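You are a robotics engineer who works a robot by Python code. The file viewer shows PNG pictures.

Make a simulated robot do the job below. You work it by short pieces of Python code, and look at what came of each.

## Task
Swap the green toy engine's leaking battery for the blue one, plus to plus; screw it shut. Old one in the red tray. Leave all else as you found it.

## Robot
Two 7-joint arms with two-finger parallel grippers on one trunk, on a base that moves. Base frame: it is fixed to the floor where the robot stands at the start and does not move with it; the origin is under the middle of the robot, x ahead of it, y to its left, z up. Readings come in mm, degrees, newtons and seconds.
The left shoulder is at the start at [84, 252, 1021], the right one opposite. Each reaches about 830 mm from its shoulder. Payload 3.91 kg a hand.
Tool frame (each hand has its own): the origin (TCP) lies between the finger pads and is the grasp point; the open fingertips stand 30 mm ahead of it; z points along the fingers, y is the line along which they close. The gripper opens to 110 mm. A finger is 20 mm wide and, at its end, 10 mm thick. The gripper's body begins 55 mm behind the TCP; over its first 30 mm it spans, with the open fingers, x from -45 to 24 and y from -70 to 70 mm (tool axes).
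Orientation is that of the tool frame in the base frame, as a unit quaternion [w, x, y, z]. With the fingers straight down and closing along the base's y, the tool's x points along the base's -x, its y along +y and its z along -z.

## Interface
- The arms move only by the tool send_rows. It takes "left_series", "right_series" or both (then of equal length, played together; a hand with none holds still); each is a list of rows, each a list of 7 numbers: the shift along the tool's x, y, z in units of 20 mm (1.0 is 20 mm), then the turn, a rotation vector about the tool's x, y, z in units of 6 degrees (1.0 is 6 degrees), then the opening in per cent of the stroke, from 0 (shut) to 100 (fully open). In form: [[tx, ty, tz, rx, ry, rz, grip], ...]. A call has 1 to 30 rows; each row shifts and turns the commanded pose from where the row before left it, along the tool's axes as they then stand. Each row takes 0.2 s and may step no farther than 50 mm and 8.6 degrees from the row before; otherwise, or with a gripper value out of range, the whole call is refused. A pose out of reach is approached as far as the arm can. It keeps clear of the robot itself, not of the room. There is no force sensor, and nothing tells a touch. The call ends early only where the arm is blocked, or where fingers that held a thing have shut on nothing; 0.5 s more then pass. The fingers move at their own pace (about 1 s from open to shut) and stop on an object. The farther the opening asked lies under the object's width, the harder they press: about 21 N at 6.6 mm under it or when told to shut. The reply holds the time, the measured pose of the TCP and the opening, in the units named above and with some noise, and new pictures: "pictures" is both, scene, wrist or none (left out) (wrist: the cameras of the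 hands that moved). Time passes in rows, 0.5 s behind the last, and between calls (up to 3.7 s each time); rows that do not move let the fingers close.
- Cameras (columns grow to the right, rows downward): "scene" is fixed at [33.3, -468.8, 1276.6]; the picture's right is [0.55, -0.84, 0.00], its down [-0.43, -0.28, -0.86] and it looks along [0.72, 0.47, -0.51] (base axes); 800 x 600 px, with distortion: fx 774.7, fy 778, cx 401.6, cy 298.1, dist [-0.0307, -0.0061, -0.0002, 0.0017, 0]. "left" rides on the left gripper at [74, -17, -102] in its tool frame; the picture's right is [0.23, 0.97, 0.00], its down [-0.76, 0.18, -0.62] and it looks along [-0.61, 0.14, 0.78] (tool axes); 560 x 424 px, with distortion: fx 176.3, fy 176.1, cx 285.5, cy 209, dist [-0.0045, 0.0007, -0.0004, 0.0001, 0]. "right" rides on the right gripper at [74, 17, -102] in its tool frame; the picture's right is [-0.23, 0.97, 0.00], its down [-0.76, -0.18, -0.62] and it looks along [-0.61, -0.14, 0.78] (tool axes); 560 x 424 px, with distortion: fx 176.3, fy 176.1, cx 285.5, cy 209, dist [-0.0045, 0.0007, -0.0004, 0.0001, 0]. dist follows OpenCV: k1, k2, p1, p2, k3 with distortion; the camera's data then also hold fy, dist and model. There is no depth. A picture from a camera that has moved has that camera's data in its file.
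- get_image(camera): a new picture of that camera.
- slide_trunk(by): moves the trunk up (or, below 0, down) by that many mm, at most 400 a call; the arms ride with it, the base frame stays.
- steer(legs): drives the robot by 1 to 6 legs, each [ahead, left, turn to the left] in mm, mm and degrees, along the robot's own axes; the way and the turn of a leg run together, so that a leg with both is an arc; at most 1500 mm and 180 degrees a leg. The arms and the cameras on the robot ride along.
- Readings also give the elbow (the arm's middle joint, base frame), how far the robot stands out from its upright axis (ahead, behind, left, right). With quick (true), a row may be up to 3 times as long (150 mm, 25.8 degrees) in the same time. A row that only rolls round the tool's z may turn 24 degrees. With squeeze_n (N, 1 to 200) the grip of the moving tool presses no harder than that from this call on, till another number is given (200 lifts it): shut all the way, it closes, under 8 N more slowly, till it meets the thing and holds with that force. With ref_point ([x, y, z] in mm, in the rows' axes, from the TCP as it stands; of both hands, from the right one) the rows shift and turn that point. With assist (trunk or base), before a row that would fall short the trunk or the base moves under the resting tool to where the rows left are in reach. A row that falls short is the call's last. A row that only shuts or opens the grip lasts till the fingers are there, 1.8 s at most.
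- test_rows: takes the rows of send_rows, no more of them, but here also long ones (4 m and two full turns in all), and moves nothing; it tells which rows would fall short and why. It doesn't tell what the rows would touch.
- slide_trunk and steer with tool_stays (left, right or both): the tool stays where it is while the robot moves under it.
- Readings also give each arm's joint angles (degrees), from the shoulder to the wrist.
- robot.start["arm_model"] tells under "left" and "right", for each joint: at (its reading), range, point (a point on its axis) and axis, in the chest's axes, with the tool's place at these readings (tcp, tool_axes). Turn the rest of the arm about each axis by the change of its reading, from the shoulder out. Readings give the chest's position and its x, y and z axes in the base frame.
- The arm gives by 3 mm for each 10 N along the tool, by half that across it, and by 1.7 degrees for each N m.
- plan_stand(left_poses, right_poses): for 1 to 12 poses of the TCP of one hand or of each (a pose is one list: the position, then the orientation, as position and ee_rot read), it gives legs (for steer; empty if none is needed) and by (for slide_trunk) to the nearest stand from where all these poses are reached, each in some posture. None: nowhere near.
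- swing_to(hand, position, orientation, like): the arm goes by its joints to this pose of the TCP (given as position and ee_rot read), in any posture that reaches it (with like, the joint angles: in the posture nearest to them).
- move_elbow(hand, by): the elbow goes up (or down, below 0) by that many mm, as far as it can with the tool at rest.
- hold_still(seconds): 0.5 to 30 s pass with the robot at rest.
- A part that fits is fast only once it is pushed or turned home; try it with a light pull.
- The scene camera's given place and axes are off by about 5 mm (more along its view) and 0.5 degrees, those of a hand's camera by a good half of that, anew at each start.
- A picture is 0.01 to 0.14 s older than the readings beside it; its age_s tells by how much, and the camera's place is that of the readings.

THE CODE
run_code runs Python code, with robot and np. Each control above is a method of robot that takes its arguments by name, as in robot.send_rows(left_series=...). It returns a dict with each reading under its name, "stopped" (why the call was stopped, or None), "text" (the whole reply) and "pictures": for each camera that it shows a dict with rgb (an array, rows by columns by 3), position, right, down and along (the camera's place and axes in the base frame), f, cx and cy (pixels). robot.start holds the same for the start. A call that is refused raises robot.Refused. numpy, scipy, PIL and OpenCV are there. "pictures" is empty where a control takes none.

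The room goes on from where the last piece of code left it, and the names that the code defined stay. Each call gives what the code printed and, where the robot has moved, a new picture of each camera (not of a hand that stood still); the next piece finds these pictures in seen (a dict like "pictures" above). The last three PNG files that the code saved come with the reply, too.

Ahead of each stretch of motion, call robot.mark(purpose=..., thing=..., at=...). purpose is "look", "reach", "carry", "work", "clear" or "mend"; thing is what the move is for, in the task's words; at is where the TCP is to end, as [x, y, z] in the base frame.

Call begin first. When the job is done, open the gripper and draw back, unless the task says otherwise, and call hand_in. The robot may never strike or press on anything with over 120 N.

Request:
begin()

```text
The code runs in /workdir/runs/start0.
t: 0.0
left_position: [432.7, 0.7, 942.1]
left_ee_rot: [0.0, -0.001, 1.0, 0.0]
left_gripper_width: 110.2
left_joint angles: [119.0, 9.5, -64.5, 103.5, 90.2, -115.2, 92.9]
left_elbow: [414.5, 276.3, 1000.3]
right_position: [403.7, -369.0, 994.4]
right_ee_rot: [0.0, 0.0, 1.0, 0.0]
right_gripper_width: 109.9
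right_joint angles: [23.5, 119.3, 25.9, 118.9, 121.2, -86.7, 37.5]
right_elbow: [145.0, -536.9, 1186.0]
trunk travel left (down, up): [-281.0, 233.0]
robot x, y, heading: [-1.9, 0.1, -0.1]
stands out: [494.0, 318.0, 345.0, 617.0]
chest position: [68.7, -0.2, 1033.1]
chest axes: [[0.8232, 0.0, -0.5678], [0.0, 1.0, 0.0], [0.5678, 0.0, 0.8232]]
at 0 s; pictures: scene, right, left
```

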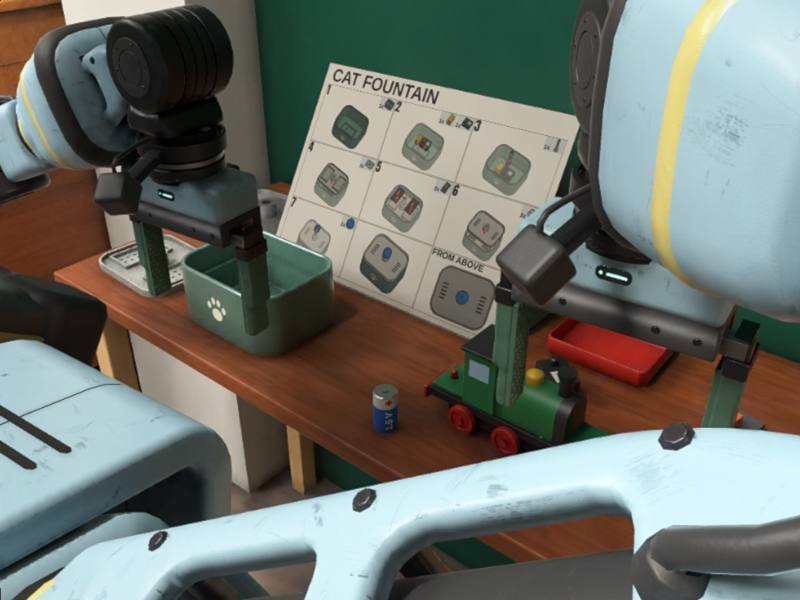

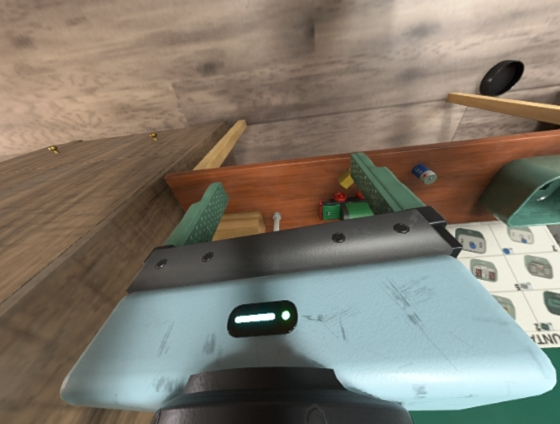

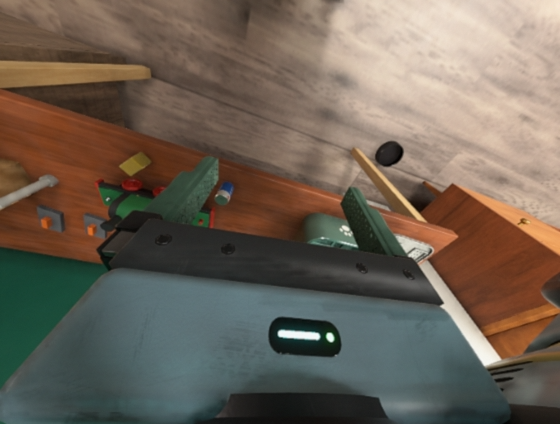

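```python
from PIL import Image
import cv2, json
print(robot.start.keys())
for k,v in robot.start.items():
    if k not in ('pictures','text'): print(k,v)
P=robot.start['pictures']
for c,p in P.items():
    print(c,{k:v for k,v in p.items() if k!='rgb'})
def save(p,name,box=None,s=2):
    im=Image.fromarray(p['rgb'] if isinstance(p,dict) else p)
    if box: im=im.crop(box)
    im=im.resize((int(im.width*s),int(im.height*s)),Image.LANCZOS)
    im.save(name)
save(P['scene'],'a.png',(340,280,800,520),3)
save(P['right'],'b.png',(160,130,500,260),4)
save(P['left'],'c.png',(0,110,300,290),4)
```

```text
dict_keys(['stopped', 'text', 't', 'left_position', 'left_ee_rot', 'left_gripper_width', 'left_joint angles', 'left_elbow', 'right_position', 'right_ee_rot', 'right_gripper_width', 'right_joint angles', 'right_elbow', 'trunk travel left (down, up)', 'robot x, y, heading', 'stands out', 'chest position', 'chest axes', 'pictures', 'arm_model'])
stopped None
t 0.0
left_position [432.7, 0.7, 942.1]
left_ee_rot [0.0, -0.001, 1.0, 0.0]
left_gripper_width 110.2
left_joint angles [119.0, 9.5, -64.5, 103.5, 90.2, -115.2, 92.9]
left_elbow [414.5, 276.3, 1000.3]
right_position [403.7, -369.0, 994.4]
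right_ee_rot [0.0, 0.0, 1.0, 0.0]
right_gripper_width 109.9
right_joint angles [23.5, 119.3, 25.9, 118.9, 121.2, -86.7, 37.5]
right_elbow [145.0, -536.9, 1186.0]
trunk travel left (down, up) [-281.0, 233.0]
robot x, y, heading [-1.9, 0.1, -0.1]
stands out [494.0, 318.0, 345.0, 617.0]
chest position [68.7, -0.2, 1033.1]
chest axes [[0.8232, 0.0, -0.5678], [0.0, 1.0, 0.0], [0.5678, 0.0, 0.8232]]
arm_model {'left': {'at': [118.99, 9.47, -64.49, 103.51, 90.21, -115.17, 92.93], 'range': [[-66.0, 170.0], [-23.0, 147.0], [-147.0, 147.0], [2.0, 144.0], [-164.0, 164.0], [-115.0, 115.0], [-172.0, 172.0]], 'point': [[20.0, 182.0, 0.0], [20.0, 252.0, 0.0], [106.1, 268.4, 47.7], [304.8, 280.1, 172.5], [302.1, 189.8, 221.5], [243.9, 0.9, 289.4], [275.2, 0.9, 244.1]], 'axis': [[0.0, -1.0, 0.0], [-0.4846, 0.0, 0.8747], [-0.8628, -0.1646, -0.478], [0.4994, -0.4248, -0.7551], [0.2781, 0.904, -0.3246], [-0.8223, 0.0495, -0.5668], [-0.5675, -0.0001, 0.8234]], 'slides': [False, False, False, False, False, False, False], 'tcp': [351.8, 0.9, 132.9], 'tool_axes': [[-0.8234, -0.0017, -0.5675], [-0.0015, 1.0, -0.0009], [0.5675, 0.0001, -0.8234]]}, 'right': {'at': [23.51, 119.3, 25.86, 118.89, 121.18, -86.71, 37.52], 'range': [[-66.0, 170.0], [-23.0, 147.0], [-147.0, 147.0], [2.0, 144.0], [-164.0, 164.0], [-115.0, 115.0], [-172.0, 172.0]], 'point': [[20.0, -182.0, 0.0], [20.0, -252.0, 0.0], [0.5, -339.1, 44.8], [-24.8, -535.8, 170.6], [47.1, -495.9, 232.2], [190.0, -368.8, 316.4], [221.3, -368.8, 271.1]], 'axis': [[0.0, -1.0, 0.0], [-0.917, 0.0, -0.3989], [-0.1952, -0.8721, 0.4487], [-0.713, 0.4403, 0.5457], [0.684, 0.6082, 0.4029], [0.5013, -0.793, 0.3461], [0.5683, 0.0001, -0.8228]], 'slides': [False, False, False, False, False, False, False], 'tcp': [298.0, -368.8, 160.0], 'tool_axes': [[-0.8228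, -0.0002, -0.5683], [-0.0003, 1.0, 0.0], [0.5683, 0.0001, -0.8228]]}}
scene {'position': array([  33.3, -468.8, 1276.6]), 'right': array([ 0.5464, -0.8375,  0.    ]), 'down': array([-0.4282, -0.2793, -0.8594]), 'along': array([ 0.7198,  0.4696, -0.5113]), 'f': 774.7, 'cx': 401.6, 'cy': 298.1, 'fy': 778.0, 'dist': array([-0.0307, -0.0061, -0.0002,  0.0017,  0.    ]), 'model': 'radial', 'age_s': 0.04}
right {'position': array([ 330.4, -351.6, 1096.4]), 'right': array([2.265e-01, 9.740e-01, 6.000e-04]), 'down': array([ 0.7622, -0.1776,  0.6224]), 'along': array([ 0.6064, -0.1405, -0.7827]), 'f': 176.3, 'cx': 285.5, 'cy': 209.0, 'fy': 176.1, 'dist': array([-0.0045,  0.0007, -0.0004,  0.0001,  0.    ]), 'model': 'radial', 'age_s': 0.03}
left {'position': array([ 359.3,  -16. , 1044.1]), 'right': array([-2.285e-01,  9.736e-01,  1.000e-04]), 'down': array([0.7615, 0.1786, 0.6231]), 'along': array([ 0.6065,  0.1424, -0.7821]), 'f': 176.3, 'cx': 285.5, 'cy': 209.0, 'fy': 176.1, 'dist': array([-0.0045,  0.0007, -0.0004,  0.0001,  0.    ]), 'model': 'radial', 'age_s': 0.015}
at 0 s; pictures: a.png, b.png, c.png
```

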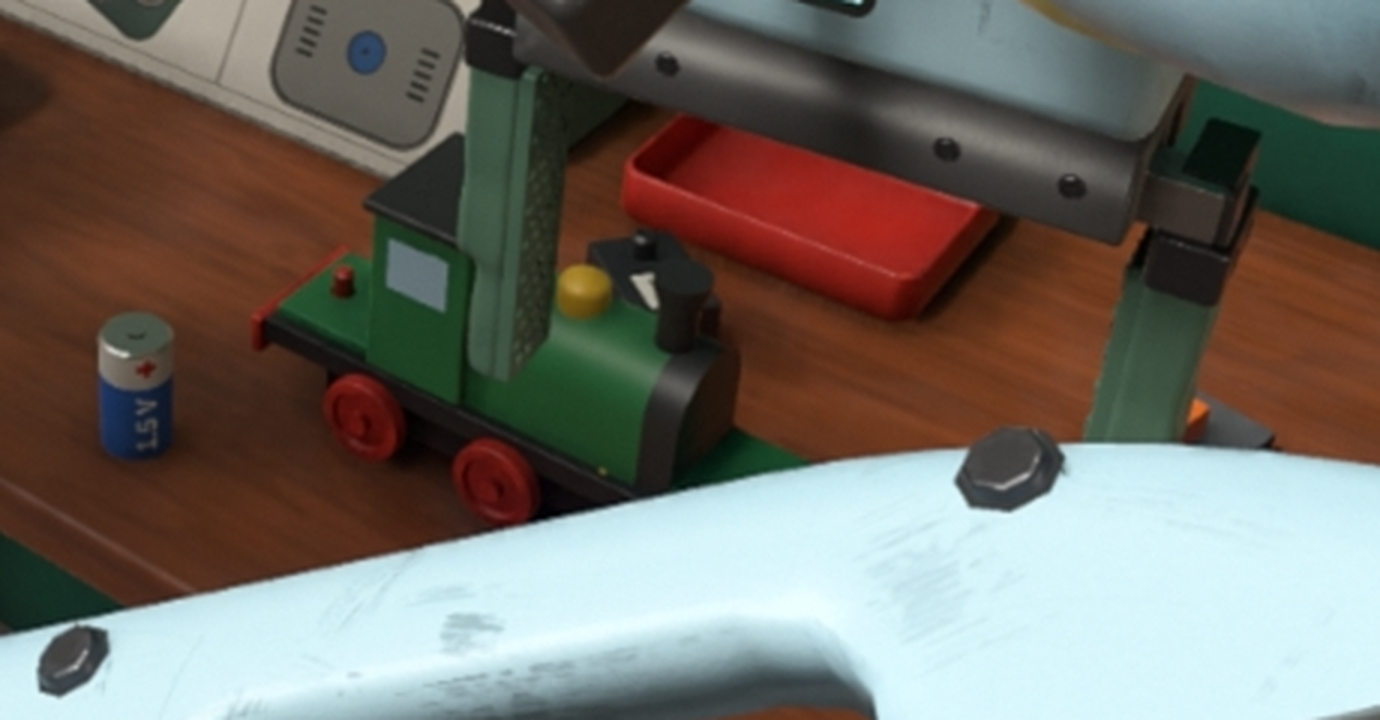

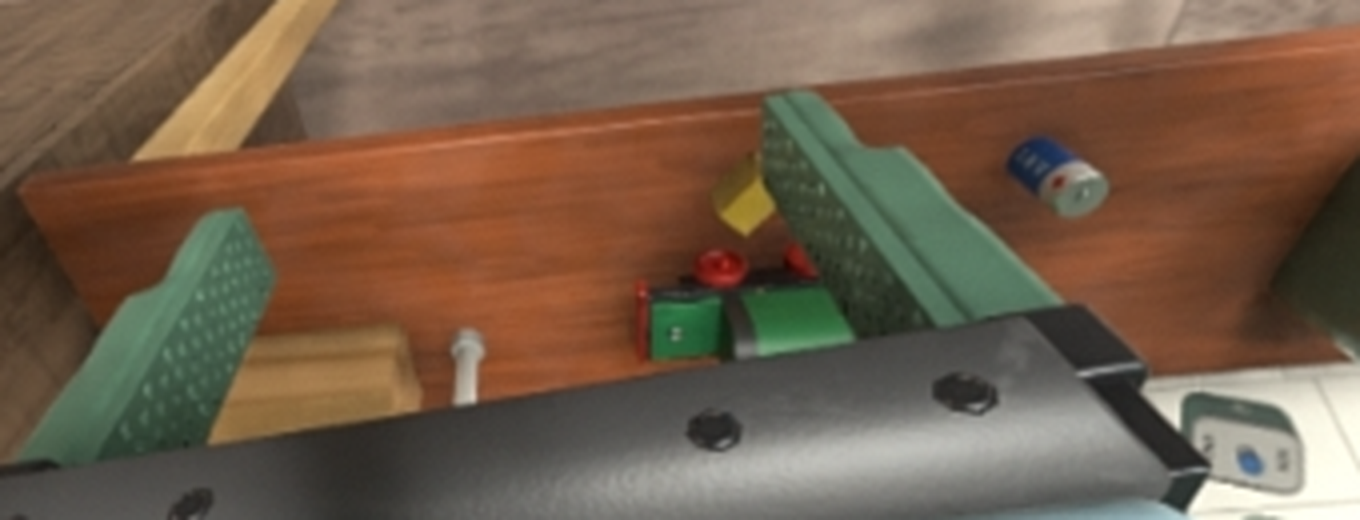

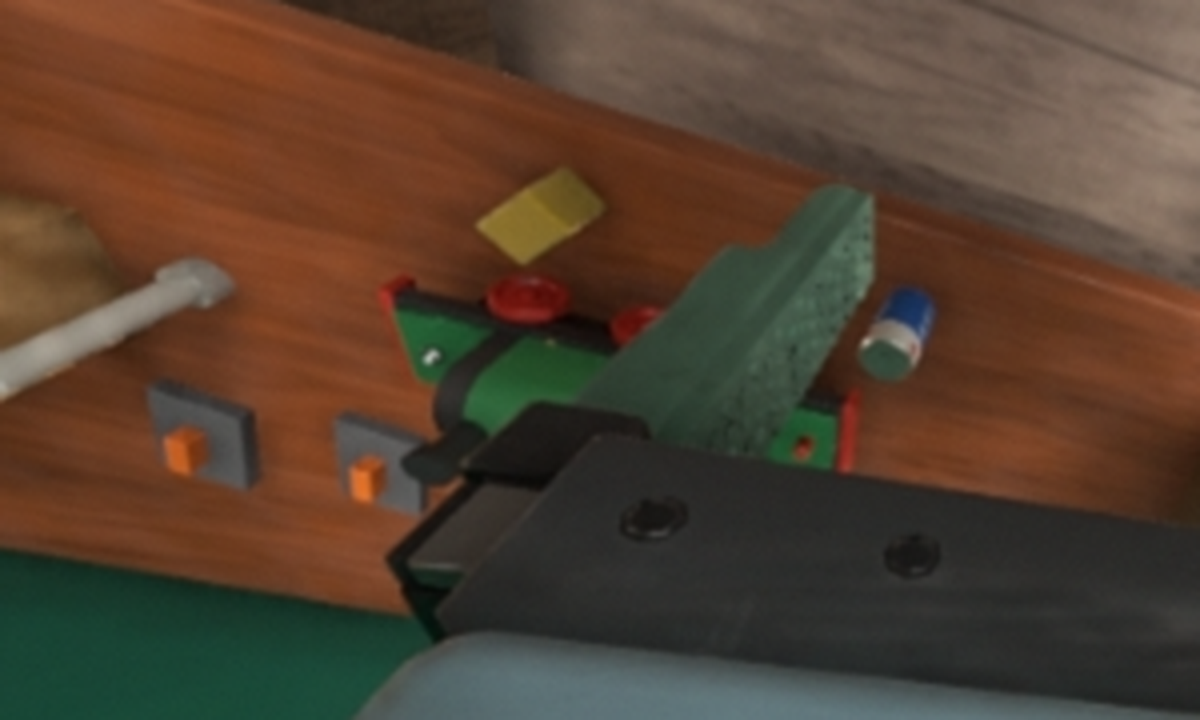

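```python
from scipy.spatial.transform import Rotation as Rot, Slerp
np.set_printoptions(precision=1,suppress=True)
def Kof(p): return np.array([[p['f'],0,p['cx']],[0,p['fy'],p['cy']],[0,0,1.]])
def Rof(p): return np.array([p['right'],p['down'],p['along']]).T
def ray(p,uv):
    n=cv2.undistortPoints(np.array([[uv]],float),Kof(p),np.array(p['dist'],float))[0,0]
    d=Rof(p)@np.array([n[0],n[1],1.]); return np.array(p['position'],float),d/np.linalg.norm(d)
def proj(p,X):
    X=np.atleast_2d(np.array(X,float)); c=(X-np.array(p['position']))@Rof(p)
    uv,_=cv2.projectPoints(c.reshape(-1,1,3),np.zeros(3),np.zeros(3),Kof(p),np.array(p['dist'],float))
    return uv.reshape(-1,2)
def tri(*obs):
    A=np.zeros((3,3));b=np.zeros(3);rs=[ray(p,uv) for p,uv in obs]
    for o,d in rs:
        M=np.eye(3)-np.outer(d,d);A+=M;b+=M@o
    X=np.linalg.solve(A,b)
    return X,[round(float(np.linalg.norm(np.cross(X-o,d))),1) for o,d in rs]
def onz(p,uv,z):
    o,d=ray(p,uv); return o+d*(z-o[2])/d[2]
S0,R0,L0=P['scene'],P['right'],P['left']
sa=lambda u,v:(340+u/3-.33,280+v/3-.33)
rb=lambda u,v:(160+u/4-.4,130+v/4-.4)
lc=lambda u,v:(u/4-.4,110+v/4-.4)
print('bat top',tri((S0,sa(136,333)),(R0,rb(1082,194)),(L0,lc(886,360))))
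print('wheel front',tri((S0,sa(493,484)),(R0,rb(720,267)),(L0,lc(528,298))))
print('rear knob',tri((S0,sa(343,273)),(L0,lc(802,450))))
print('front screw',tri((R0,rb(676,334)),(L0,lc(431,356))))
print('yellow',tri((R0,rb(746,235)),(L0,lc(523,265))))
print('white thing',tri((R0,rb(468,345)),(L0,lc(195,283))))
print('chimney',tri((S0,sa(684,277)),(L0,lc(428,466))))
for z in (730,750,770):
    print(z,'batbase',onz(S0,sa(136,443),z),'edge',onz(S0,(55,275),z),onz(S0,(400,478),z),onz(R0,rb(22,185),z),onz(R0,rb(1340,35),z),onz(L0,(458,234),z))
```

```text
bat top (array([578.7, -92.1, 765.5]), [1.6, 3.3, 1.9])
wheel front (array([ 580.9, -256.7,  763.9]), [22.6, 25.6, 5.1])
rear knob (array([ 651.1, -135.3,  766.8]), [0.0, 0.0])
front screw (array([ 630.3, -310.4,  761. ]), [2.4, 2.4])
yellow (array([ 576.3, -263.2,  746.7]), [2.2, 2.2])
white thing (array([ 640.7, -448.2,  725. ]), [3.4, 3.4])
chimney (array([ 637.3, -268.8,  825.7]), [0.8, 0.8])
730 batbase [ 565.4 -100.2  730. ] edge [580.3 494.7 730. ] [ 509.9 -155.9  730. ] [ 455.6 -666.4  730. ] [532.5  35.8 730. ] [581.8 493.4 730. ]
750 batbase [ 545.9 -113.7  750. ] edge [560.3 459.4 750. ] [ 492.5 -167.3  750. ] [ 448.8 -649.2  750. ] [521.5  14.6 750. ] [567.7 461.  750. ]
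770 batbase [ 526.5 -127.2  770. ] edge [540.3 424.2 770. ] [ 475.  -178.8  770. ] [ 442.  -632.1  770. ] [510.4  -6.5 770. ] [553.5 428.6 770. ]
at 0 s; pictures: none, as the robot has not moved
```

```python
def avg(cam,n=6):
    ps=[robot.get_image(camera=cam)['pictures'][cam] for i in range(n)]
    p=dict(ps[-1]); p['rgb']=np.clip(np.mean([q['rgb'].astype(float) for q in ps],0)+.5,0,255).astype(np.uint8)
    for k in ('position','right','down','along'): p[k]=np.mean([q[k] for q in ps],0)
    return p
r=robot.get_image(camera='scene'); print(r.keys(), r.get('t'))
for z in (715,):
    print(z,'batbase',onz(S0,sa(136,443),z),'edge',onz(S0,(55,275),z),onz(S0,(400,478),z),onz(R0,rb(22,185),z),onz(R0,rb(1340,35),z),onz(L0,(458,234),z))
    print('base1',[onz(L0,lc(*q),z+5) for q in [(150,388),(245,412),(250,488),(160,462)]])
    print('base2',[onz(L0,lc(*q),z+5) for q in [(334,420),(420,445),(422,512),(338,490)]])
    print('back edge',onz(L0,lc(0,548),z),onz(L0,lc(400,612),z),onz(S0,(800,362),z))
    print('tray',[onz(S0,sa(*q),z+18) for q in [(625,170),(900,285),(1000,215),(690,112)]])
print('orange',tri((S0,sa(1195,410)),(L0,lc(365,487))))
print('orange',tri((S0,sa(1195,410)),(L0,lc(180,458))))
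S1=avg('scene');L1=avg('left');R1=avg('right')
save(S1,'a.png',(410,310,620,470),6)
save(L1,'c.png',(0,140,160,260),8)
print(robot.get_image(camera='scene').get('t'))
```

```text
dict_keys(['stopped', 'text', 'taken', 'pictures']) None
715 batbase [580.  -90.1 715. ] edge [595.3 521.1 715. ] [ 523.  -147.3  715. ] [ 460.8 -679.3  715. ] [540.8  51.6 715. ] [592.4 517.8 715. ]
base1 [array([ 736.9, -524.9,  720. ]), array([ 745.2, -480.4,  720. ]), array([ 819.8, -513. ,  720. ]), array([ 805.8, -556.5,  720. ])]
base2 [array([ 740. , -430.8,  720. ]), array([ 750.8, -387.9,  720. ]), array([ 819.5, -411. ,  720. ]), array([ 808.5, -456.9,  720. ])]
back edge [ 941.  -732.7  715. ] [ 961.5 -480.5  715. ] [ 965.8 -456.2  715. ]
tray [array([ 820.9, -176.6,  733. ]), array([ 804.6, -300.8,  733. ]), array([ 874.3, -319.8,  733. ]), array([ 879. , -181.7,  733. ])]
orange (array([ 780. , -417.2,  737.3]), [1.4, 1.4])
orange (array([ 700.1, -422.7,  794.7]), [1.5, 1.5])
None
at 0 s; pictures: a.png, c.png
```

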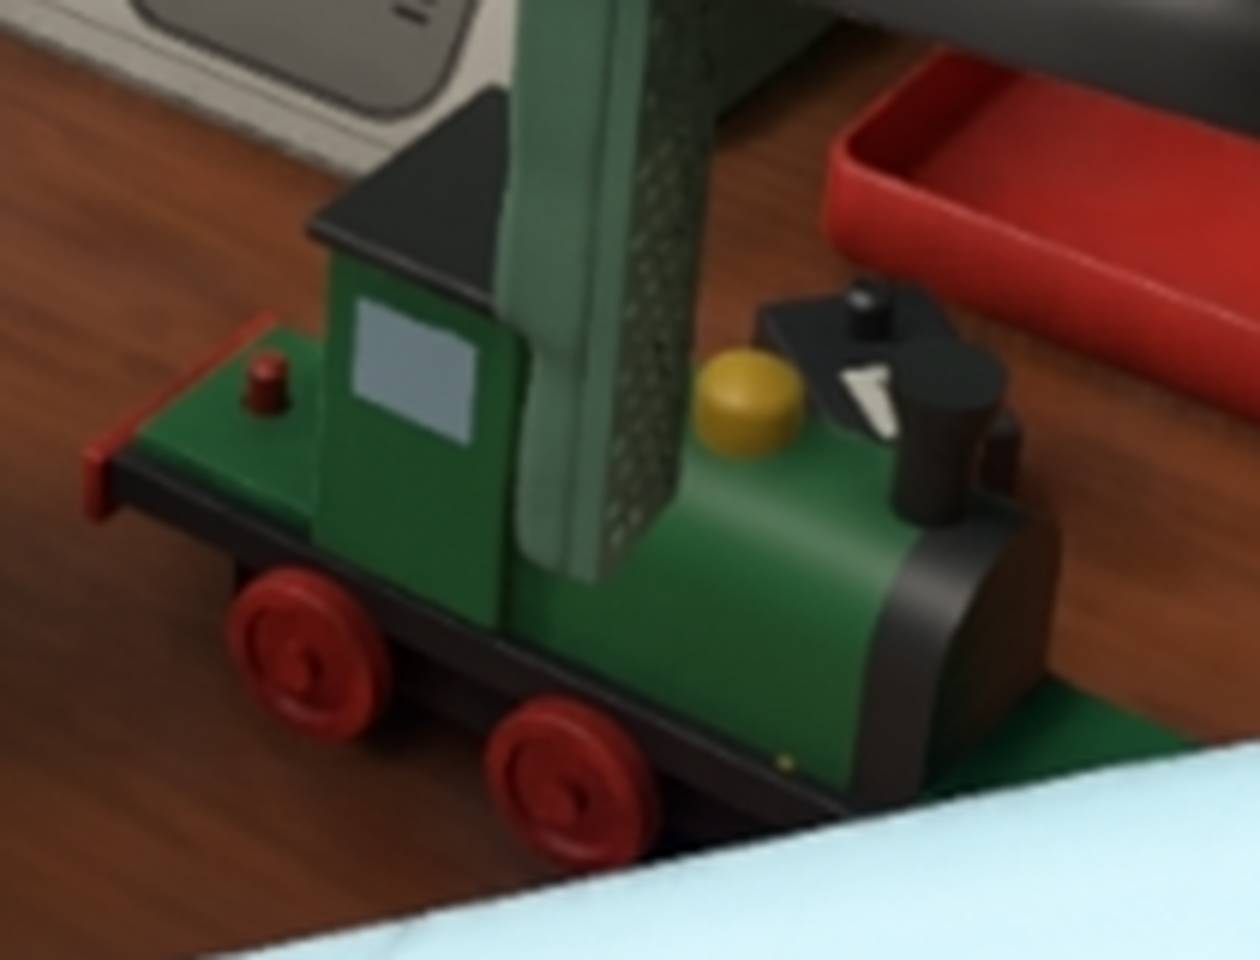

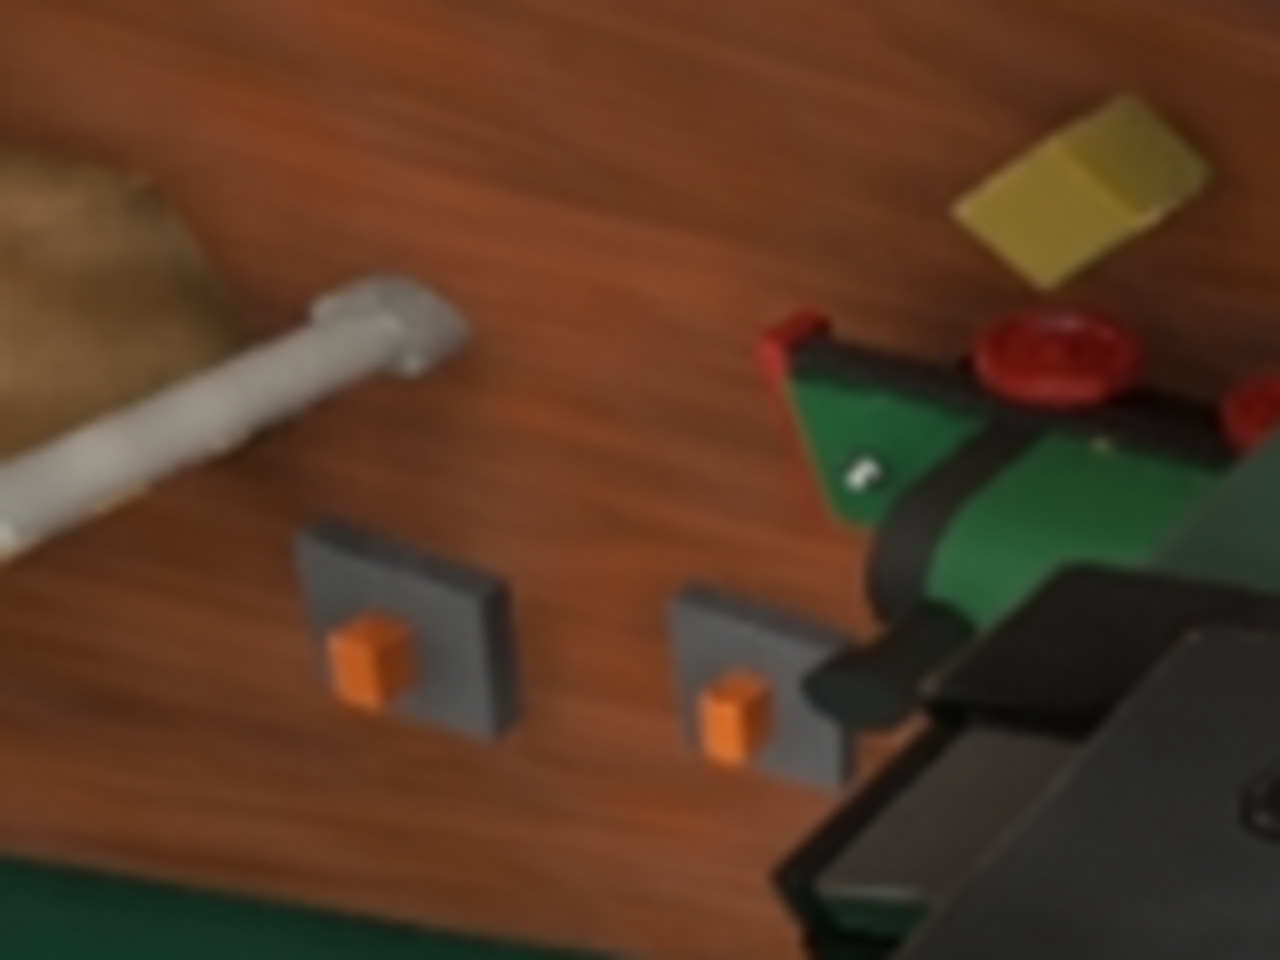

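```python
def q2R(q): return Rot.from_quat([q[1],q[2],q[3],q[0]])
def R2q(R): 
    q=R.as_quat(); return [float(q[3]),float(q[0]),float(q[1]),float(q[2])]
DOWN=q2R([0,0,1,0])
def ori(yaw=0,pitch=0,roll=0):
    # yaw about base z; pitch>0 tilts the fingers forward (to +x at yaw 0); roll about the horizontal x
    return Rot.from_euler('z',yaw,degrees=True)*Rot.from_euler('x',roll,degrees=True)*Rot.from_euler('y',-pitch,degrees=True)*DOWN
last=dict(robot.start)
cmd={h:[np.array(last[h+'_position'],float),q2R(last[h+'_ee_rot']),100.] for h in ('left','right')}
def meas(h): return np.array(last[h+'_position'],float),q2R(last[h+'_ee_rot'])
def rows_from(h,poses,start=None):
    p,R=(start or cmd[h])[:2]; rows=[]
    for p2,R2,g in poses:
        t=R.inv().apply(np.array(p2)-p)/20; rv=np.degrees((R.inv()*R2).as_rotvec())/6
        rows.append([float(x) for x in (*t,*rv,np.clip(g,0,100))]); p,R=np.array(p2,float),R2
    return rows
def seg(a,b,step=30,rstep=6,n=None,ease=True):
    pa,Ra,ga=a;pb,Rb,gb=b;pa=np.array(pa,float);pb=np.array(pb,float)
    d=np.linalg.norm(pb-pa);rv=(Ra.inv()*Rb).as_rotvec();an=np.degrees(np.linalg.norm(rv))
    if n is None: n=max(1,int(np.ceil(max(d/step,an/rstep))))
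    out=[]
    for i in range(1,n+1):
        s=i/n
        if ease: s=0.5*s+0.5*(3*s*s-2*s**3)
        out.append((pa+(pb-pa)*s,Ra*Rot.from_rotvec(rv*s),ga+(gb-ga)*s))
    return out
def show(r,hs=('left','right')):
    print('t',r.get('t'),'stopped',r.get('stopped'))
    for h in hs:
        p,R=meas(h); e=np.degrees((R*cmd[h][1].inv()).as_rotvec())
        print(' ',h,p,'err',p-cmd[h][0],'rot err',e,'w',r[h+'_gripper_width'],'J',r[h+'_joint angles'],'elb',r[h+'_elbow'])
def play(left=None,right=None,**kw):
    global last
    a={}
    if left and right:
        n=max(len(left),len(right)); left=left+[left[-1]]*(n-len(left)); right=right+[right[-1]]*(n-len(right))
    if left: a['left_series']=rows_from('left',left)
    if right: a['right_series']=rows_from('right',right)
    r=robot.send_rows(**a,**kw); last=r
    for h,s in (('left',left),('right',right)):
        if s: cmd[h]=[np.array(s[-1][0],float),s[-1][1],s[-1][2]]
    show(r,[h for h,s in (('left',left),('right',right)) if s])
    if r['stopped']: print(r['text'])
    return r
def test(left=None,right=None):
    a={}
    if left and right:
        n=max(len(left),len(right)); left=left+[left[-1]]*(n-len(left)); right=right+[right[-1]]*(n-len(right))
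    if left: a['left_series']=rows_from('left',left)
    if right: a['right_series']=rows_from('right',right)
    r=robot.test_rows(**a); print(r['text']); return r
r=test(right=seg(cmd['right'],([650,-400,930],ori(0,10),100)))
print(r.keys())
```

```text
every row is in reach
dict_keys(['stopped', 'text', 'every row is in reach', 'pictures'])
at 0 s; pictures: scene
```

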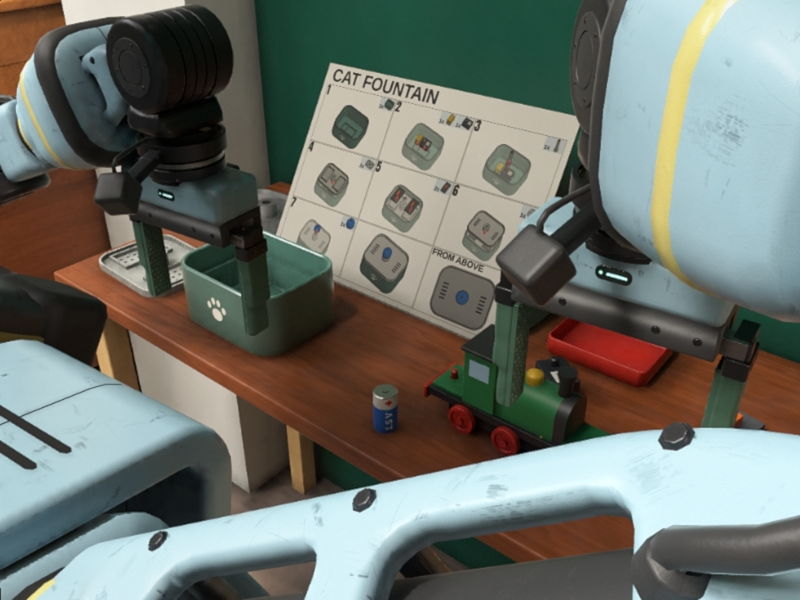

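```python
robot.mark(purpose="look",thing="toy engine's screw and the screwdriver",at=[670,-360,950])
r=play(right=seg(cmd['right'],([670,-360,950],ori(0,10),100)),pictures='both')
```

```text
t 2.5 stopped None
  right [ 669.2 -360.3  950.8] err [-0.8 -0.3  0.8] rot err [0.1 0.1 0.1] w 109.9 J [-25.3, 143.5, 52.9, 63.6, 116.2, -76.3, 18.4] elb [335.0, -431.6, 1146.7]
at 2 s; pictures: scene, right
```

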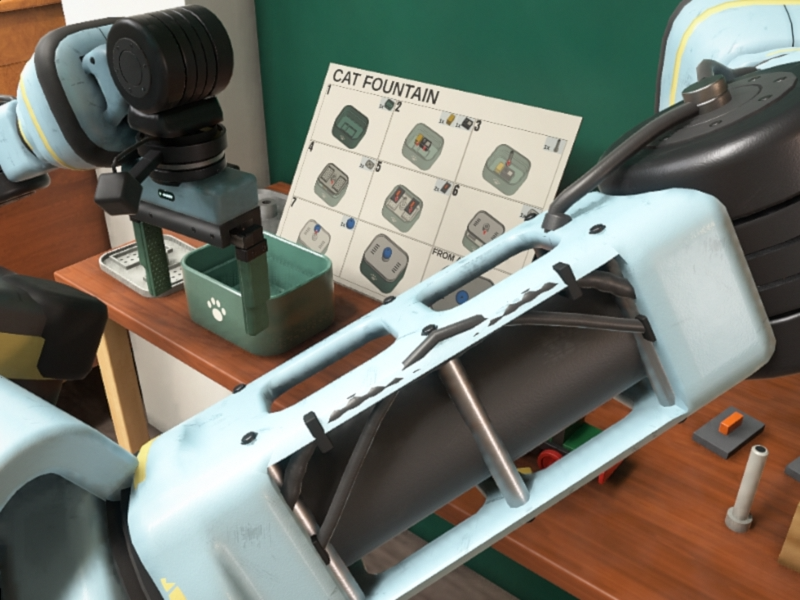

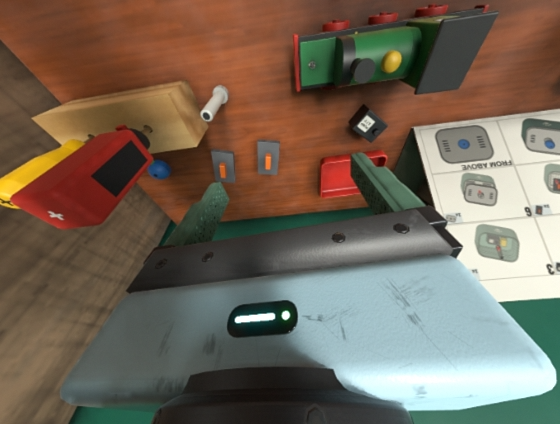

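```python
R2=avg('right',8);S2=avg('scene',4)
save(R2,'a.png',(0,60,260,250),5)
save(R2,'b.png',(280,0,510,160),6)
save(R2,'c.png',(295,45,335,85),20)
print(R2['position'])
```

```text
[ 578.4 -342.6 1039.5]
at 2 s; pictures: a.png, b.png, c.png
```

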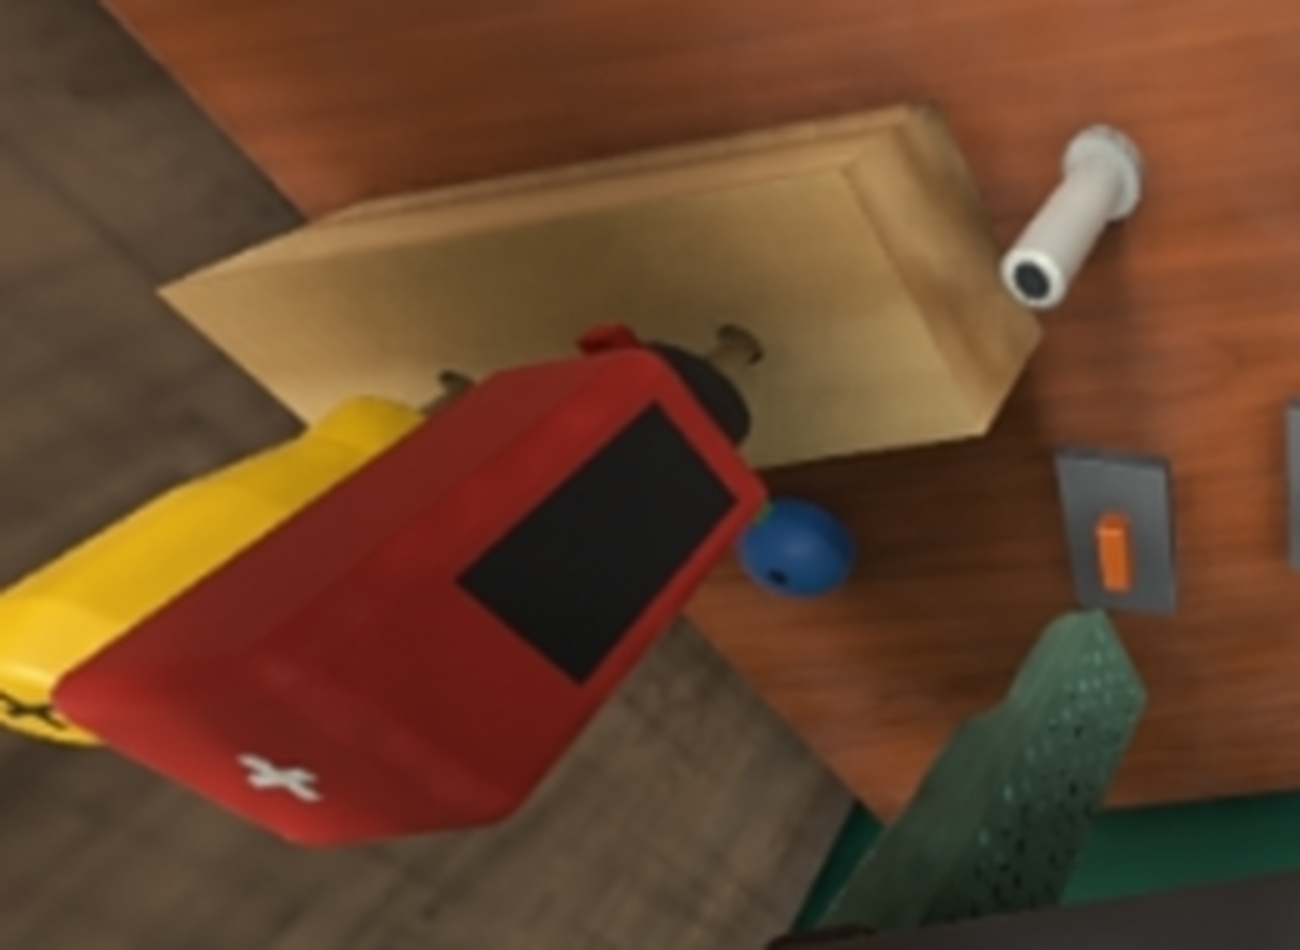

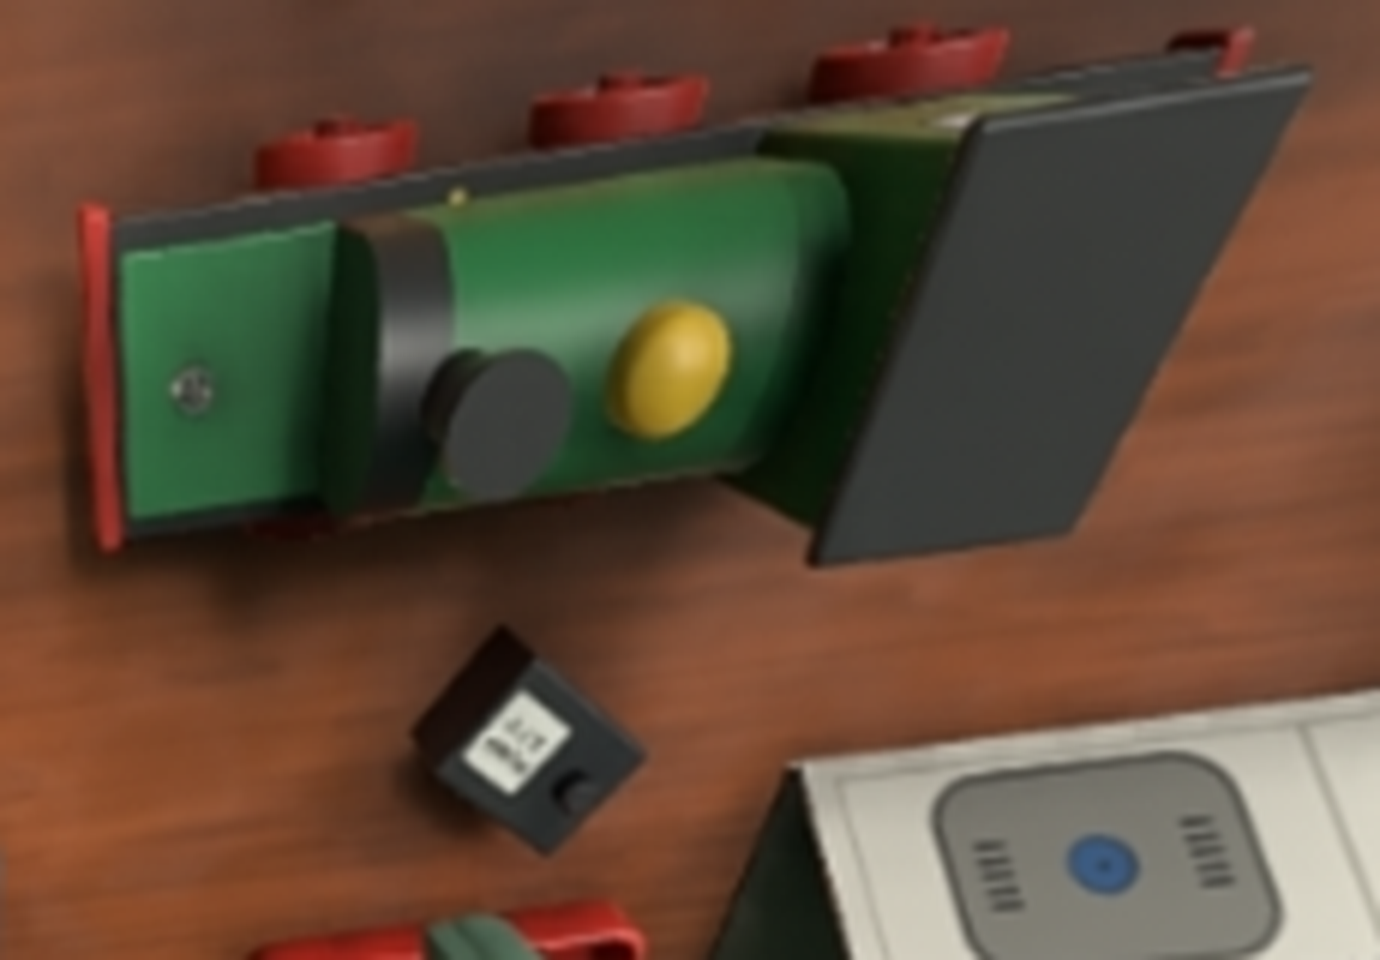

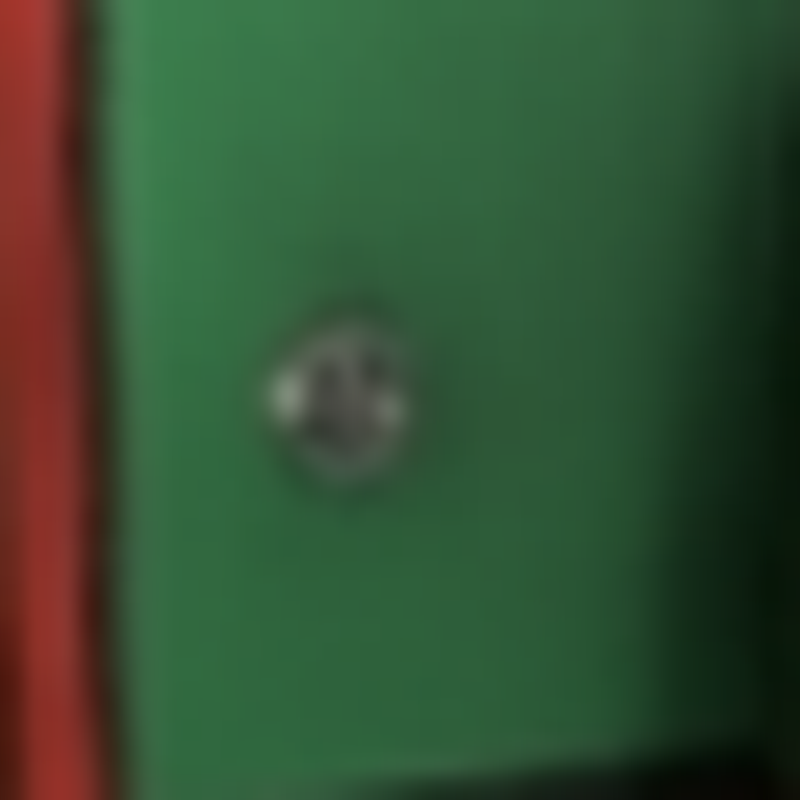

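```python
def cr(x0,y0,s): return lambda u,v:(x0+(u+.5)/s-.5,y0+(v+.5)/s-.5)
A=cr(0,60,5);B=cr(280,0,6);C=cr(295,45,20)
print('screw',tri((R0,rb(676,334)),(L0,lc(431,356)),(R2,C(345,400))),tri((R0,rb(676,334)),(R2,C(345,400))))
print('chimney',tri((S0,sa(684,277)),(L0,lc(428,466)),(R2,B(505,424))))
print('tube top',tri((S2,(761,450)),(R2,A(1030,279))))
print('roof corner near rear',tri((S0,sa(364,205)),(R2,B(1310,70))))
print('block base',onz(R2,A(928,103),715),onz(R2,A(1042,328),715),onz(R0,rb(400,325),715),onz(S2,(779,566),715))
def vert(p,uv,xy):
    o,d=ray(p,uv); t=np.dot(np.array(xy)-o[:2],d[:2])/np.dot(d[:2],d[:2]); return o+t*d
b1=onz(R2,A(928,103),715);b2=onz(R2,A(1042,328),715)
print(vert(R2,A(845,170),b1[:2]),vert(R2,A(985,433),b2[:2]))
for z in (770,780):
    h=onz(R2,A(740,345),z);h2=onz(R2,A(458,382),z)
    print('holes',h,h2,'corner',onz(R2,A(158,292),z),onz(R2,A(845,170),z),onz(R2,A(985,433),z))
    print('red top',vert(R2,A(279,778),h[:2]),'yellow top',vert(R2,A(30,712),h2[:2]))
save(S2,'a.png',(480,380,800,600),4)
save(R1,'b.png',(160,170,300,260),8)
```

```text
screw (array([ 629.7, -309.7,  761.8]), [2.6, 2.3, 0.9]) (array([ 630.5, -309.3,  757.3]), [1.0, 1.0])
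chimney (array([ 634.9, -268. ,  827.1]), [1.9, 1.0, 1.4])
tube top (array([ 641.6, -449.5,  809.2]), [3.7, 3.7])
roof corner near rear (array([ 618.4, -159.8,  825.4]), [0.3, 0.3])
block base [ 613.3 -490.1  715. ] [ 680.5 -492.7  715. ] [ 615.9 -491.9  715. ] [ 615.  -496.1  715. ]
[ 613.9 -490.   778.3] [ 681.4 -492.   787.4]
holes [ 646.5 -554.9  770. ] [ 635.9 -643.3  770. ] corner [ 596.7 -695.3  770. ] [ 615.1 -494.6  770. ] [ 688.5 -502.3  770. ]
red top [ 647.6 -554.6  935.8] yellow top [ 641.  -642.2  903.9]
holes [ 644. -547.  780.] [ 633.8 -632.1  780. ] corner [ 596.  -682.3  780. ] [ 613.7 -489.   780. ] [ 684.4 -496.4  780. ]
red top [ 645.  -546.7  939.6] yellow top [ 638.7 -631.1  908.9]
at 2 s; pictures: a.png, b.png
```

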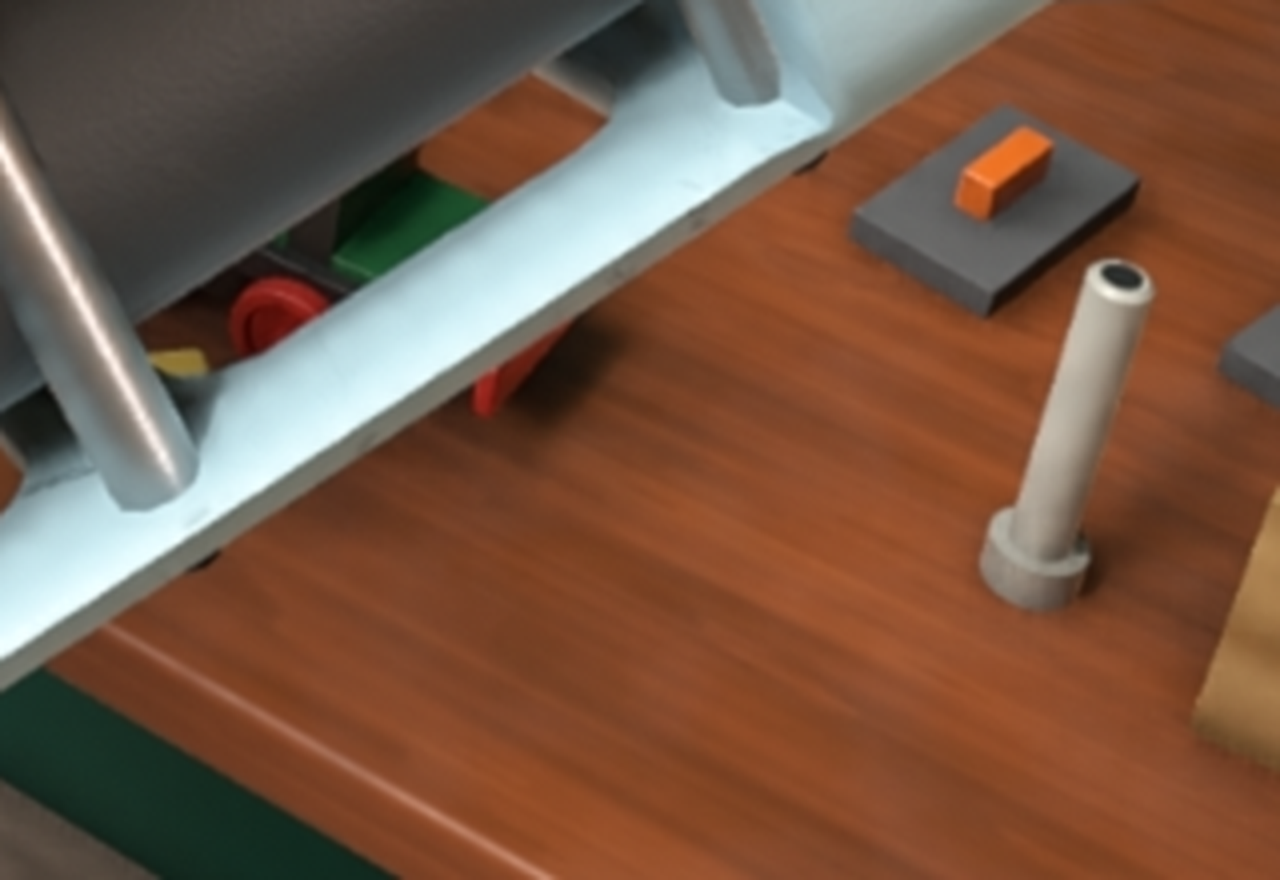

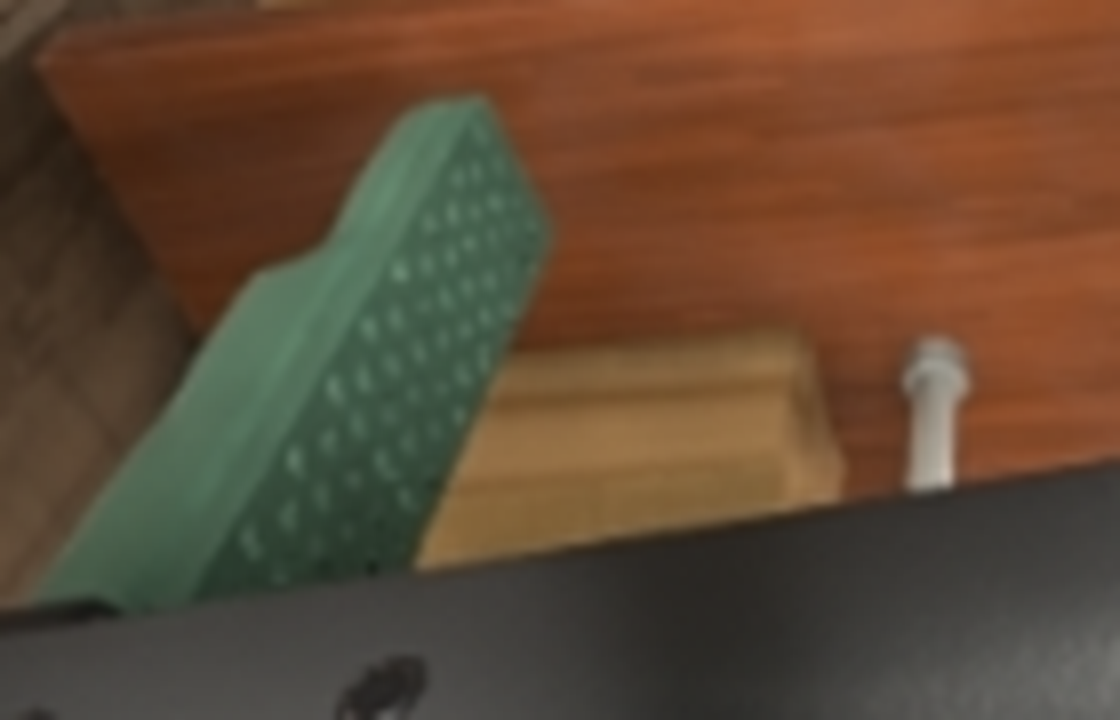

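```python
print('cab floor',[onz(R0,q,0) for q in [(0,160),(100,143),(225,122)]])
print('table right end',onz(R0,rb(22,185),715),onz(R2,A(100,0),715),onz(R2,A(310,222),715),onz(R2,A(690,615),715),onz(R2,A(880,820),715))
print('cab/wall', ray(R2,A(860,800)),ray(R2,A(795,925)))
print('leg foot',onz(R0,(241,122),0),onz(R0,(450,97),0),onz(L0,(148,73),0),onz(L0,(355,150),0))
def pose7(p,R): return [*map(float,p),*R2q(R)]
Lp=[pose7([640,-220,790],ori(-7)),pose7([580,-92,750],ori(0)),pose7([835,-245,750],ori(-20,15))]
Rp=[pose7([636,-632,880],ori(0)),pose7([630,-310,900],ori(0)),pose7([636,-632,980],ori(0))]
r=robot.plan_stand(left_poses=Lp,right_poses=Rp);print(r)
save(R2,'a.png',None,2.5)
save(R1,'b.png',None,2.5)
```

```text
cab floor [array([  358. , -2275.3,     0. ]), array([  417.1, -1540.6,     0. ]), array([ 482.9, -741. ,   -0. ])]
table right end [ 460.8 -679.3  715. ] [ 541.8 -690.6  715. ] [ 595.9 -697.2  715. ] [ 757.2 -713.1  715. ] [ 910.6 -733.1  715. ]
cab/wall (array([ 578.4, -342.6, 1039.5]), array([ 0.5, -0.7, -0.5])) (array([ 578.4, -342.6, 1039.5]), array([ 0.6, -0.7, -0.4]))
leg foot [ 503.7 -652.     0. ] [639.3 471.3   0. ] [ 520.6 -642.     0. ] [634.4 475.7   0. ]
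{'stopped': None, 'text': 'legs: [[300.0, -150.0, 0.0]]\nby: 0.0', 'legs': [[300.0, -150.0, 0.0]], 'by': 0.0, 'pictures': {}}
at 2 s; pictures: scene, a.png, b.png
```

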